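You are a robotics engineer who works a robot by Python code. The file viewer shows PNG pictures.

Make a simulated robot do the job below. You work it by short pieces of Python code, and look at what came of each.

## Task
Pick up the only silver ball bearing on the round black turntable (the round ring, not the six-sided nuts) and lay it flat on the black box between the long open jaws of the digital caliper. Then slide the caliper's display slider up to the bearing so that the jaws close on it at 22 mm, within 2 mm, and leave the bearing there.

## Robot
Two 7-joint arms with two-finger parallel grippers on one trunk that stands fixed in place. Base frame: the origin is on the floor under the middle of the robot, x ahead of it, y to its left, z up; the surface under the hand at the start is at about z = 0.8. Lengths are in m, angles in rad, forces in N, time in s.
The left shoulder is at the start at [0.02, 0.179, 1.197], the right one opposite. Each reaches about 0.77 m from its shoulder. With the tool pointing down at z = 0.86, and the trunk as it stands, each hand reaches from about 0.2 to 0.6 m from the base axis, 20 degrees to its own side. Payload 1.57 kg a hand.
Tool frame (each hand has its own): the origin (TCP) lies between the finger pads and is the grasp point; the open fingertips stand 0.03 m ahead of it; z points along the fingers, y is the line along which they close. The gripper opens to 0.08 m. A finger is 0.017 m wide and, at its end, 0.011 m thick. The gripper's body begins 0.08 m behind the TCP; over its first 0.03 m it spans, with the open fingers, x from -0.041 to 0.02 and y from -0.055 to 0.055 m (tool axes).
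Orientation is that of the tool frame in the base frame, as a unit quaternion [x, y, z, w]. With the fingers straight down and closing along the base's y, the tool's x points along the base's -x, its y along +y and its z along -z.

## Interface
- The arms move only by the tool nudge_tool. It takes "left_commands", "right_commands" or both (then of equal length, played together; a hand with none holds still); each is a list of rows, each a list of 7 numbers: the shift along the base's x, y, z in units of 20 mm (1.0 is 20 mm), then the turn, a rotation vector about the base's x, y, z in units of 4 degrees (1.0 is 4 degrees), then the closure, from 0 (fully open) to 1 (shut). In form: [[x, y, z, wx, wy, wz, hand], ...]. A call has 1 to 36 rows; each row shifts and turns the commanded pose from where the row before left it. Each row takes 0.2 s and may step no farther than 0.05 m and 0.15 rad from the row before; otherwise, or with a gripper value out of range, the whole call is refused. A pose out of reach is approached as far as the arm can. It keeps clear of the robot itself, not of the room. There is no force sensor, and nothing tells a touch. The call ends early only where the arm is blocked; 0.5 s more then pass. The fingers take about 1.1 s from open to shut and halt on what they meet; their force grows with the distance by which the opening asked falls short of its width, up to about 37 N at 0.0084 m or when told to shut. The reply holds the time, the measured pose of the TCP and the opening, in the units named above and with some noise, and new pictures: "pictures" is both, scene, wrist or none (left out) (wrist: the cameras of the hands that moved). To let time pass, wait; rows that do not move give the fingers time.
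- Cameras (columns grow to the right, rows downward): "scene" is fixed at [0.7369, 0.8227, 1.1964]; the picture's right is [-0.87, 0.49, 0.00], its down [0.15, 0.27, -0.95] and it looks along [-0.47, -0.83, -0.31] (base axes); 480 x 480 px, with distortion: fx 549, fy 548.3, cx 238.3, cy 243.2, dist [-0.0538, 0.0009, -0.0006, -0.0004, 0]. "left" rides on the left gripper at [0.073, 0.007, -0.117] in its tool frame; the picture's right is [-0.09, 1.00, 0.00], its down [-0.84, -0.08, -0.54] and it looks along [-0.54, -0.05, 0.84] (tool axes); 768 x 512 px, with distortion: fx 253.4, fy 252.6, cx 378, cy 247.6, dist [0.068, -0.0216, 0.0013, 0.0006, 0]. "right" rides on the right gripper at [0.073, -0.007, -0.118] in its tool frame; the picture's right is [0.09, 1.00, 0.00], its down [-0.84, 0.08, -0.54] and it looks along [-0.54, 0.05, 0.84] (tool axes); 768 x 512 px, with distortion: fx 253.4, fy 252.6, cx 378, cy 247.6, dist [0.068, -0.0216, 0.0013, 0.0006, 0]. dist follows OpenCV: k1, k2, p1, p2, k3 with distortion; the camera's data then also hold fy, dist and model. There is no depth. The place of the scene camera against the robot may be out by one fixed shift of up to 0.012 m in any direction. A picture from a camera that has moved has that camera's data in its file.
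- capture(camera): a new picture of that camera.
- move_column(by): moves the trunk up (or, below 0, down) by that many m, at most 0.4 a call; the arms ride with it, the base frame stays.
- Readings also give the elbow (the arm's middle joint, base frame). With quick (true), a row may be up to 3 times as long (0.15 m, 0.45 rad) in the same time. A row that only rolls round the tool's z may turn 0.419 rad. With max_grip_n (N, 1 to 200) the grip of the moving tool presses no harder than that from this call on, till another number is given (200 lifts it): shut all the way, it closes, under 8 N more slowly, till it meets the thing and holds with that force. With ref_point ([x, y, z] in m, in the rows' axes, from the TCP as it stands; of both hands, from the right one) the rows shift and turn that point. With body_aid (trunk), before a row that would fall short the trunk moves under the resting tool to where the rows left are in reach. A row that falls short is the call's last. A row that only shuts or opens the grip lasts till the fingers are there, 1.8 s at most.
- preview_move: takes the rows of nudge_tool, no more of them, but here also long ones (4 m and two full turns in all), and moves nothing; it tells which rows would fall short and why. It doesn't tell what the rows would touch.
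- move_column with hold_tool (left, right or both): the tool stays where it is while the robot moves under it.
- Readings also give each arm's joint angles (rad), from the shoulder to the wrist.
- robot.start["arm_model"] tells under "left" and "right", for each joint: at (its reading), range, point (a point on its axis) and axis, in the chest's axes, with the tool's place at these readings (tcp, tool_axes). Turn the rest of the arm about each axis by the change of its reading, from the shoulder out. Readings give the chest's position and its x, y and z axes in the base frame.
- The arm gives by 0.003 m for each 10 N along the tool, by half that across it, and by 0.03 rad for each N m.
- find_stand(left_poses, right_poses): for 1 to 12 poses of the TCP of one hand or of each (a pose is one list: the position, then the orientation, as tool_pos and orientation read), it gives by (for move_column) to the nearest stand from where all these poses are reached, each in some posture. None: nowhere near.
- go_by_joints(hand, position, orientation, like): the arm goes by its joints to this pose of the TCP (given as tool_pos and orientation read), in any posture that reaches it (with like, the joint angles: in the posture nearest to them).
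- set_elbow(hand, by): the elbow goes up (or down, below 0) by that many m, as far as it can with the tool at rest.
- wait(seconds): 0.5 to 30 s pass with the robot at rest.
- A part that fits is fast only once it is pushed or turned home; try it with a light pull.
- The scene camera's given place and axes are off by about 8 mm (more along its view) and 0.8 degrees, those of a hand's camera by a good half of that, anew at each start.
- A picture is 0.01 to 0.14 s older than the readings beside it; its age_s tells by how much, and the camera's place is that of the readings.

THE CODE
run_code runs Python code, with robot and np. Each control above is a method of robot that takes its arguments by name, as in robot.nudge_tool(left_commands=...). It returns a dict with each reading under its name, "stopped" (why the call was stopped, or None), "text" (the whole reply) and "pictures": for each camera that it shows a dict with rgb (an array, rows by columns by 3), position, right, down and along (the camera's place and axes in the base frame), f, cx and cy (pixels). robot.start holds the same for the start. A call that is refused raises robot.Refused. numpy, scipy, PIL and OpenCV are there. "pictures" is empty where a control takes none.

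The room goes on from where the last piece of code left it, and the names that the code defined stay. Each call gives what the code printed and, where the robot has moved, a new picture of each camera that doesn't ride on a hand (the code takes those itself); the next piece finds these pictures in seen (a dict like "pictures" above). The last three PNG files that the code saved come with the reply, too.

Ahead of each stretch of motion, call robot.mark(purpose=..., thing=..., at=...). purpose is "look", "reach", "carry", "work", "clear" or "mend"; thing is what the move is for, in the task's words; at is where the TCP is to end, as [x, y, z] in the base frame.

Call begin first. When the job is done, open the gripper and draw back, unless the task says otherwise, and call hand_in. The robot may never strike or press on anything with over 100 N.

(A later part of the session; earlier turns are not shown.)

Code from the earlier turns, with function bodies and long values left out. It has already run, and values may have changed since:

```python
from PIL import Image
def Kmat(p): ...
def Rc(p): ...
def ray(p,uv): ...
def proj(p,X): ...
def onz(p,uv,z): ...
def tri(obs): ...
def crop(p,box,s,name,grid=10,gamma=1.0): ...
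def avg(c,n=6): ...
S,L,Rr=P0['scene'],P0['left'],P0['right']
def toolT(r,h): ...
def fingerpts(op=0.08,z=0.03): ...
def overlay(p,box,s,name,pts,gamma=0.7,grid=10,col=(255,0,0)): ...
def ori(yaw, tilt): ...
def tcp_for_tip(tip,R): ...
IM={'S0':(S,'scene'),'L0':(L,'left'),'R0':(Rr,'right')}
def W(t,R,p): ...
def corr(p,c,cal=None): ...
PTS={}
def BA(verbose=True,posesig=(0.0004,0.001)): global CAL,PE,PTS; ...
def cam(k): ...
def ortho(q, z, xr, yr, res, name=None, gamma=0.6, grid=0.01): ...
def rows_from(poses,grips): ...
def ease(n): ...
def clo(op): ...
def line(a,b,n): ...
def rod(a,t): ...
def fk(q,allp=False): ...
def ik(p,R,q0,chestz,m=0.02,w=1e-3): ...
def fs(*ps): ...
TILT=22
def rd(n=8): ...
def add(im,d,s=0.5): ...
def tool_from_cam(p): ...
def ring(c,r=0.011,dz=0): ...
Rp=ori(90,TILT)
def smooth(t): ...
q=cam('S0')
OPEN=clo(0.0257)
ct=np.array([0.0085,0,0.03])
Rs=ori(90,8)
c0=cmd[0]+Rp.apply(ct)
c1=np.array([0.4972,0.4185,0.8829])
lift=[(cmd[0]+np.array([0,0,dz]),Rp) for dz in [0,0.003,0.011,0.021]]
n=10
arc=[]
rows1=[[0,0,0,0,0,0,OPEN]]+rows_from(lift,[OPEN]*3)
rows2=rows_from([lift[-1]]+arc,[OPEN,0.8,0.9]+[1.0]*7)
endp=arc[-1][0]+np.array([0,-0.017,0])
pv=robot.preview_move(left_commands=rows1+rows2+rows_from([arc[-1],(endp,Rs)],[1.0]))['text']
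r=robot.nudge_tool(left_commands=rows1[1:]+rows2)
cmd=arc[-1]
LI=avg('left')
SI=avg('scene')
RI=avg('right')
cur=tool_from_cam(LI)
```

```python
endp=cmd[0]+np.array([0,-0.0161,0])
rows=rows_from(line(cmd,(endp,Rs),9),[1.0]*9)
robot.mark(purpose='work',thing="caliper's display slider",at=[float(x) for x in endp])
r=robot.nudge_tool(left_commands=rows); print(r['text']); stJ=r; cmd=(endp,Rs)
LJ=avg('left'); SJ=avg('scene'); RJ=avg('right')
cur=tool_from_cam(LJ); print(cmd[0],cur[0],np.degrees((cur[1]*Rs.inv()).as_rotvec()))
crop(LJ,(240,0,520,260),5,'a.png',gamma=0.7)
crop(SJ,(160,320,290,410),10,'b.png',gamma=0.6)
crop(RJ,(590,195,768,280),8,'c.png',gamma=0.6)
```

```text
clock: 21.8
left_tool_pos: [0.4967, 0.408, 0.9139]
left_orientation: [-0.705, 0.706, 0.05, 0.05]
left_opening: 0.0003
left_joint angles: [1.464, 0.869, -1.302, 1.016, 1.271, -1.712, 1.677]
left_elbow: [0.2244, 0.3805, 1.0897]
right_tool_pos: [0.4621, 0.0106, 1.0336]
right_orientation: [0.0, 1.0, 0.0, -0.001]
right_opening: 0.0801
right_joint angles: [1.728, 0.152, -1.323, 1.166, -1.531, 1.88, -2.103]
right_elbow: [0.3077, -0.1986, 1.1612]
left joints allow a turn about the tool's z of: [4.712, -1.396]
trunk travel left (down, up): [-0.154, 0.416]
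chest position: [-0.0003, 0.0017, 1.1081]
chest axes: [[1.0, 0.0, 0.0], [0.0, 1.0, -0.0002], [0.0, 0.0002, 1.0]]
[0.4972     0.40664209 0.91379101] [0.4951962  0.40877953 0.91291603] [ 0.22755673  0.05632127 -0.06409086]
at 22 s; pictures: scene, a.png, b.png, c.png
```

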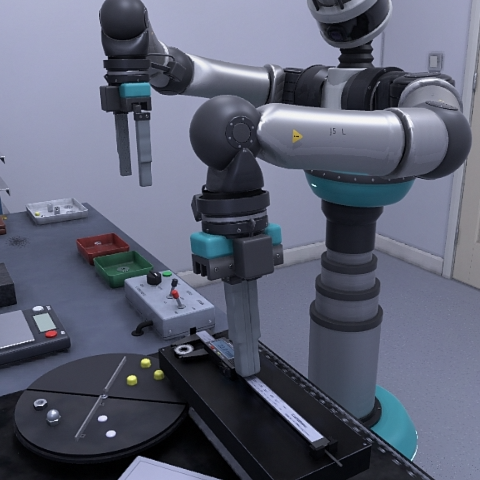

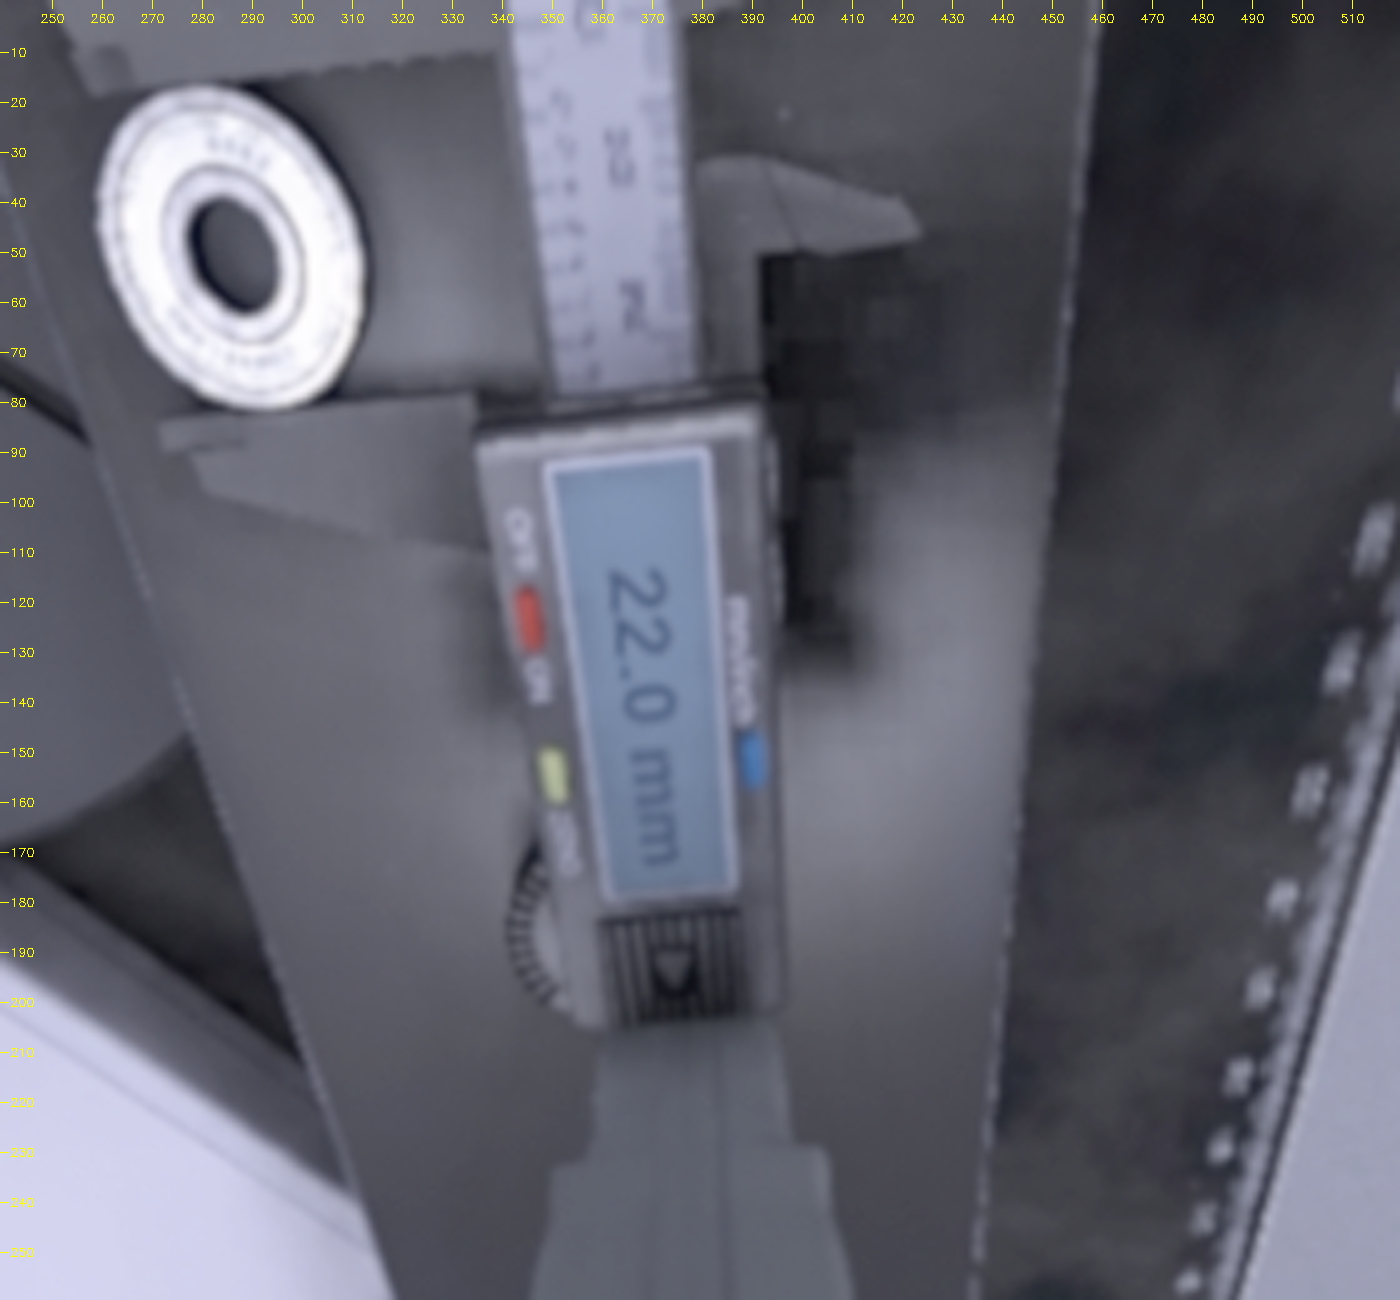

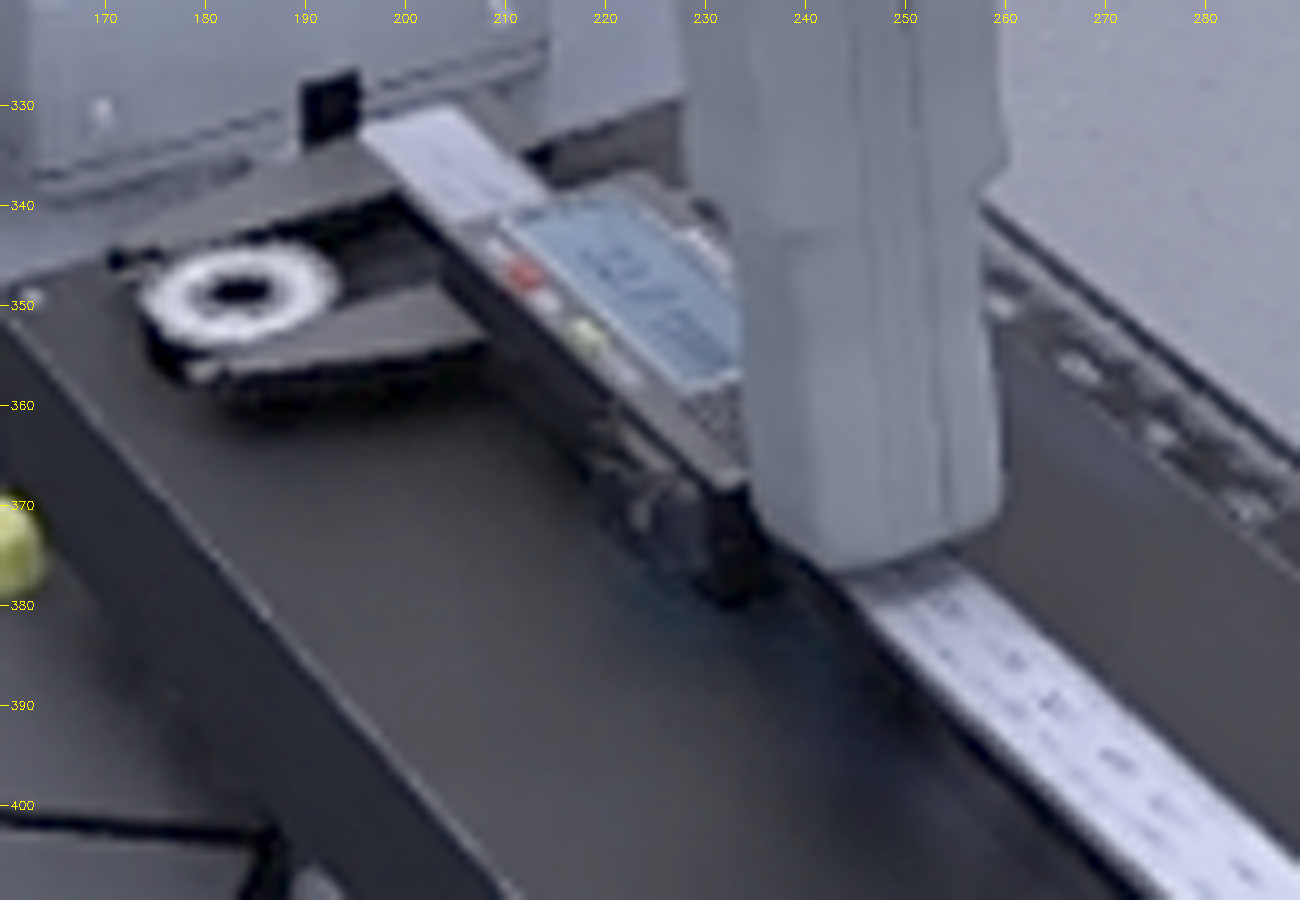

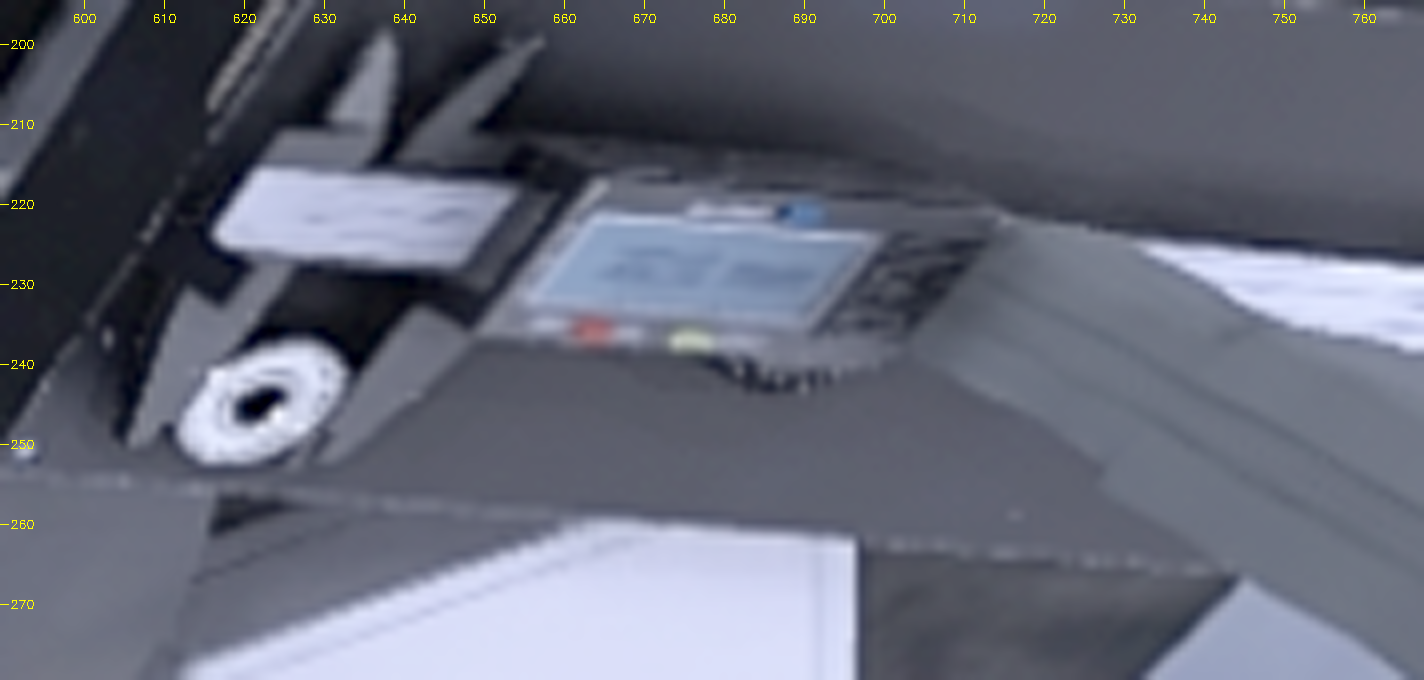

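```python
offs=[(0,0,0),(0,0.002,0),(0,0.006,0.002),(0,0.009,0.010),(-0.003,0.010,0.026),(-0.010,0.010,0.046),(-0.020,0.010,0.066),(-0.030,0.010,0.083),(-0.037,0.010,0.095),(-0.040,0.010,0.100),(-0.040,0.010,0.100)]
path=[(cmd[0]+np.array(o),Rs) for o in offs]
rows=rows_from(path,[1,1,1,0.85,0.65,0.45,0.25,0.08,0,0])
pv=robot.preview_move(left_commands=rows)['text']; print(pv)
if 'every row' in pv:
    robot.mark(purpose='clear',thing="caliper's display slider",at=[float(x) for x in path[-1][0]])
    r=robot.nudge_tool(left_commands=rows); print(r['text']); cmd=path[-1]
    LK=avg('left'); SK=avg('scene')
    crop(LK,(240,0,440,170),7,'a.png',gamma=0.7)
    Image.fromarray(np.hstack([S['rgb'][180:,:380],SK['rgb'][180:,:380]])).resize((1520,600),Image.LANCZOS).save('b.png')
    crop(SK,(160,320,290,410),10,'c.png',gamma=0.6)
```

```text
every row is in reach
clock: 24.1
left_tool_pos: [0.4573, 0.4182, 1.0121]
left_orientation: [-0.705, 0.706, 0.048, 0.051]
left_opening: 0.08
left_joint angles: [1.618, 0.983, -1.222, 1.187, 1.293, -1.958, 1.696]
left_elbow: [0.2033, 0.4062, 1.1243]
right_tool_pos: [0.4622, 0.0104, 1.0335]
right_orientation: [0.0, 1.0, 0.0, -0.001]
right_opening: 0.0801
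right_joint angles: [1.728, 0.152, -1.323, 1.166, -1.531, 1.88, -2.103]
right_elbow: [0.3077, -0.1986, 1.1612]
left joints allow a turn about the tool's z of: [4.712, -1.222]
trunk travel left (down, up): [-0.161, 0.409]
chest position: [-0.0003, 0.0015, 1.108]
chest axes: [[1.0, 0.0, 0.0], [0.0, 1.0, 0.0], [0.0, 0.0, 1.0]]
at 24 s; pictures: scene, a.png, b.png, c.png
```

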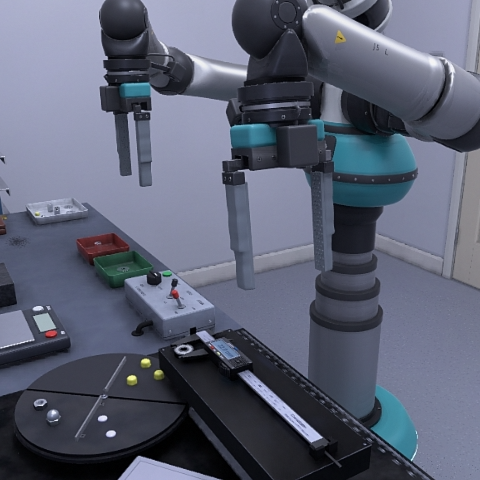

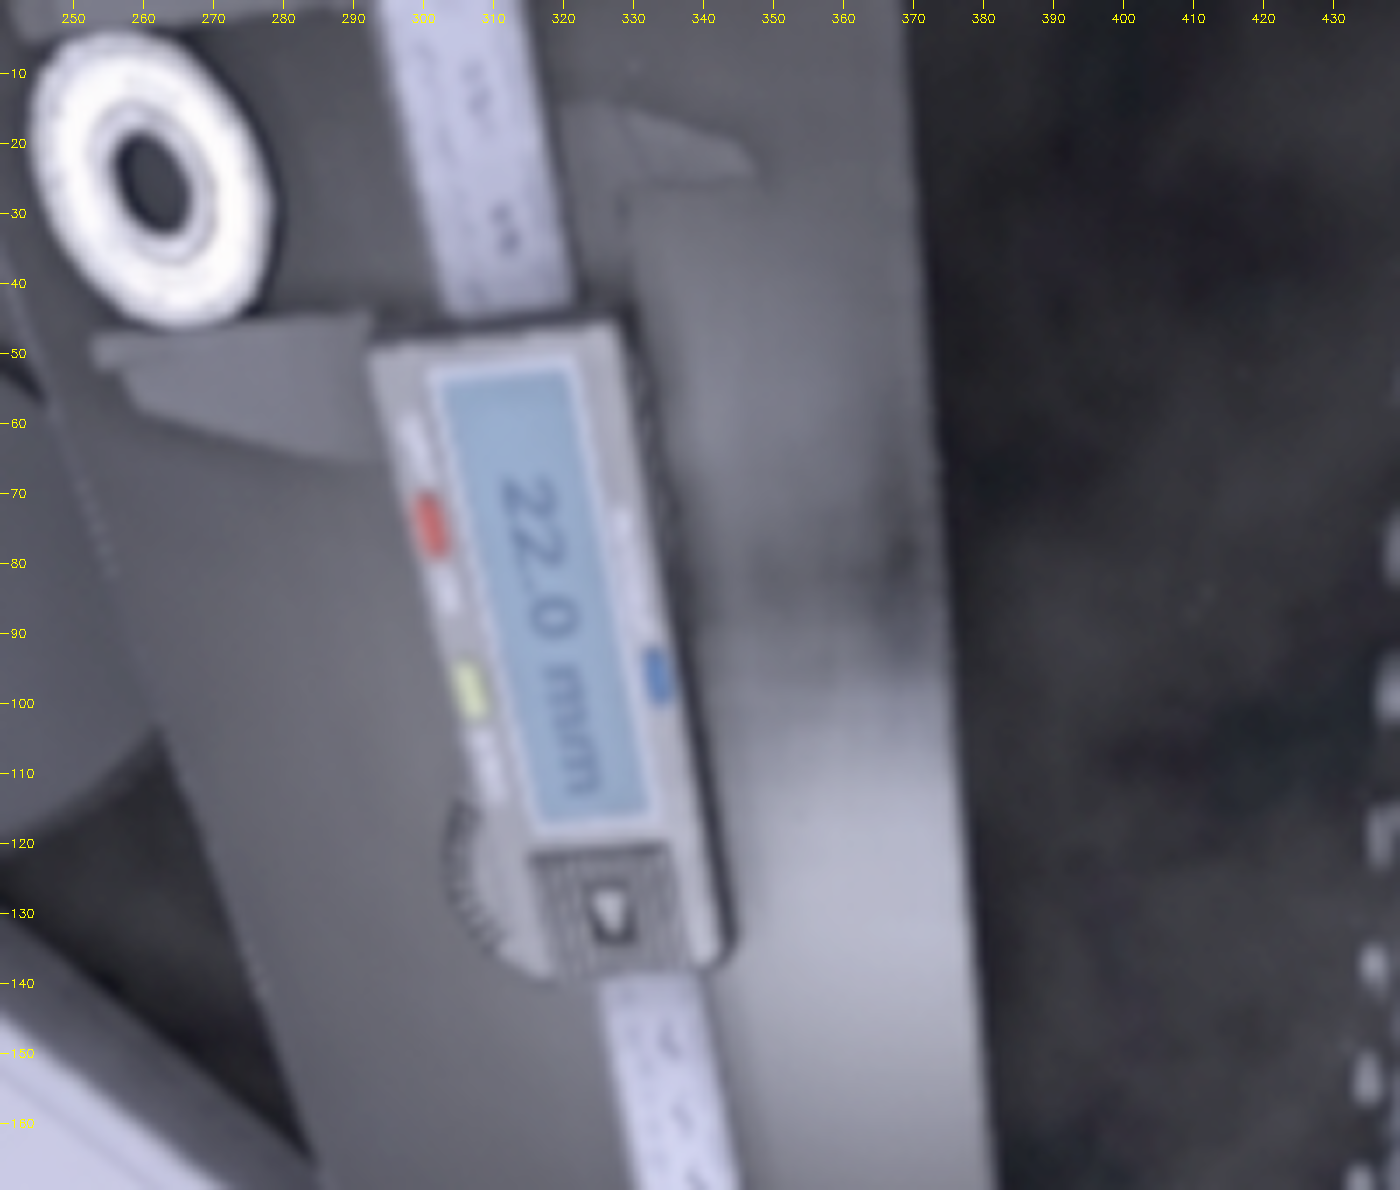

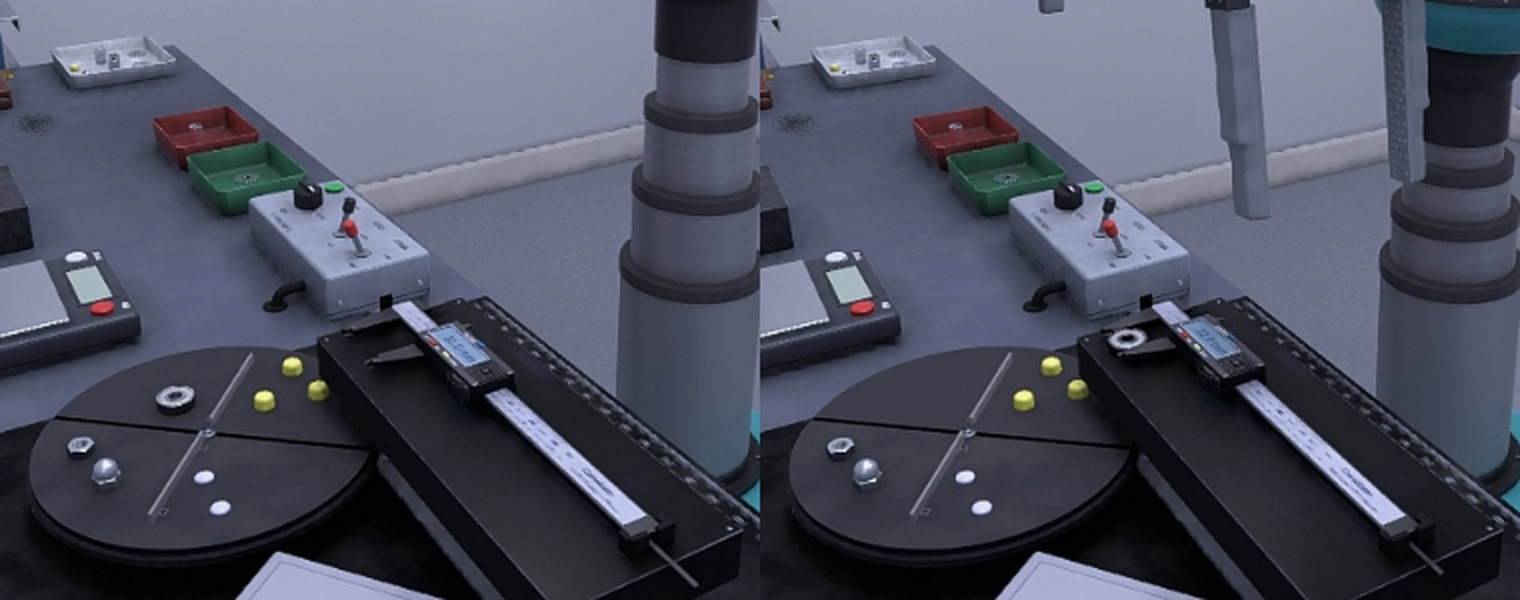

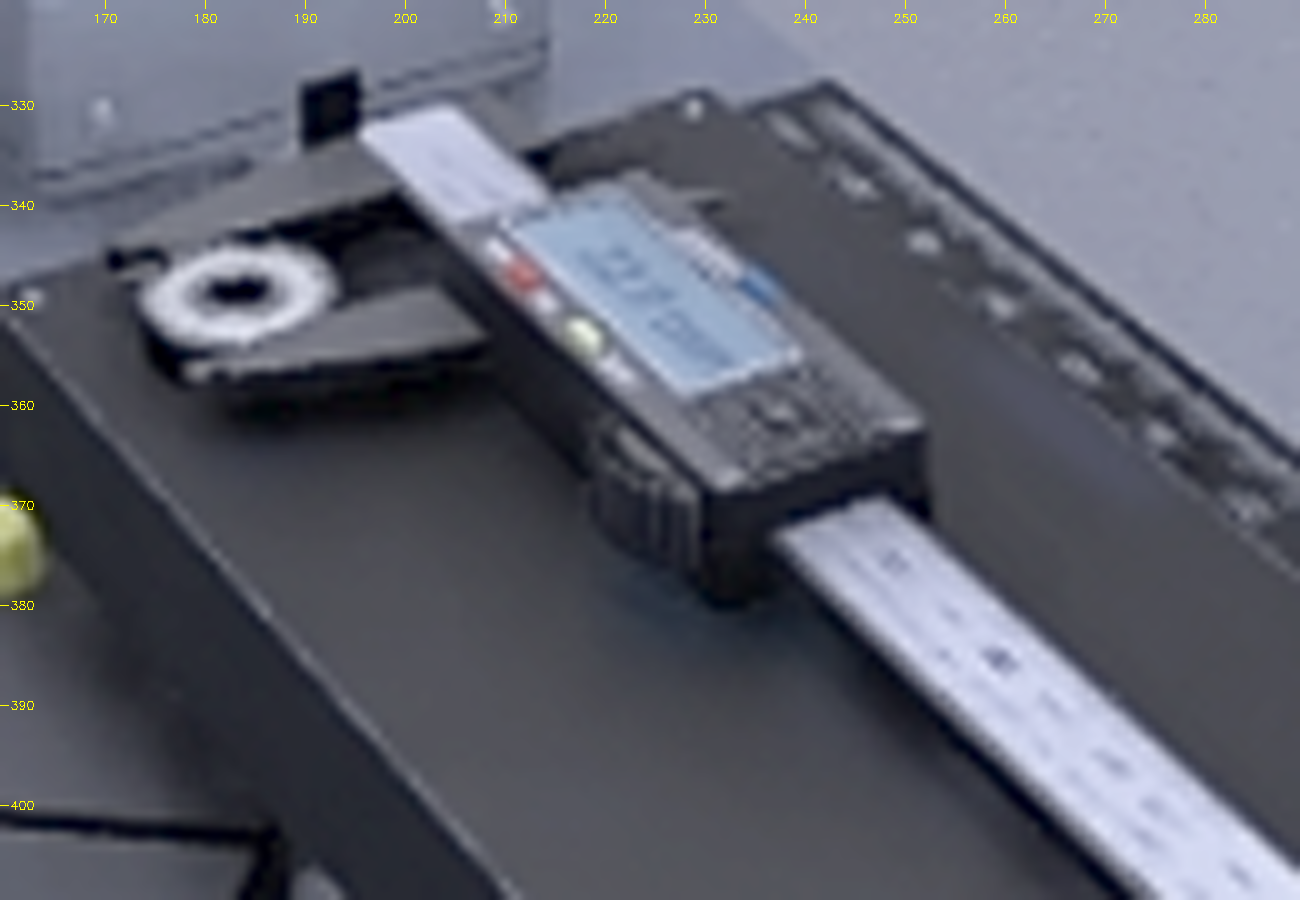

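Request:
hand_in()

```text
Handed in.
```

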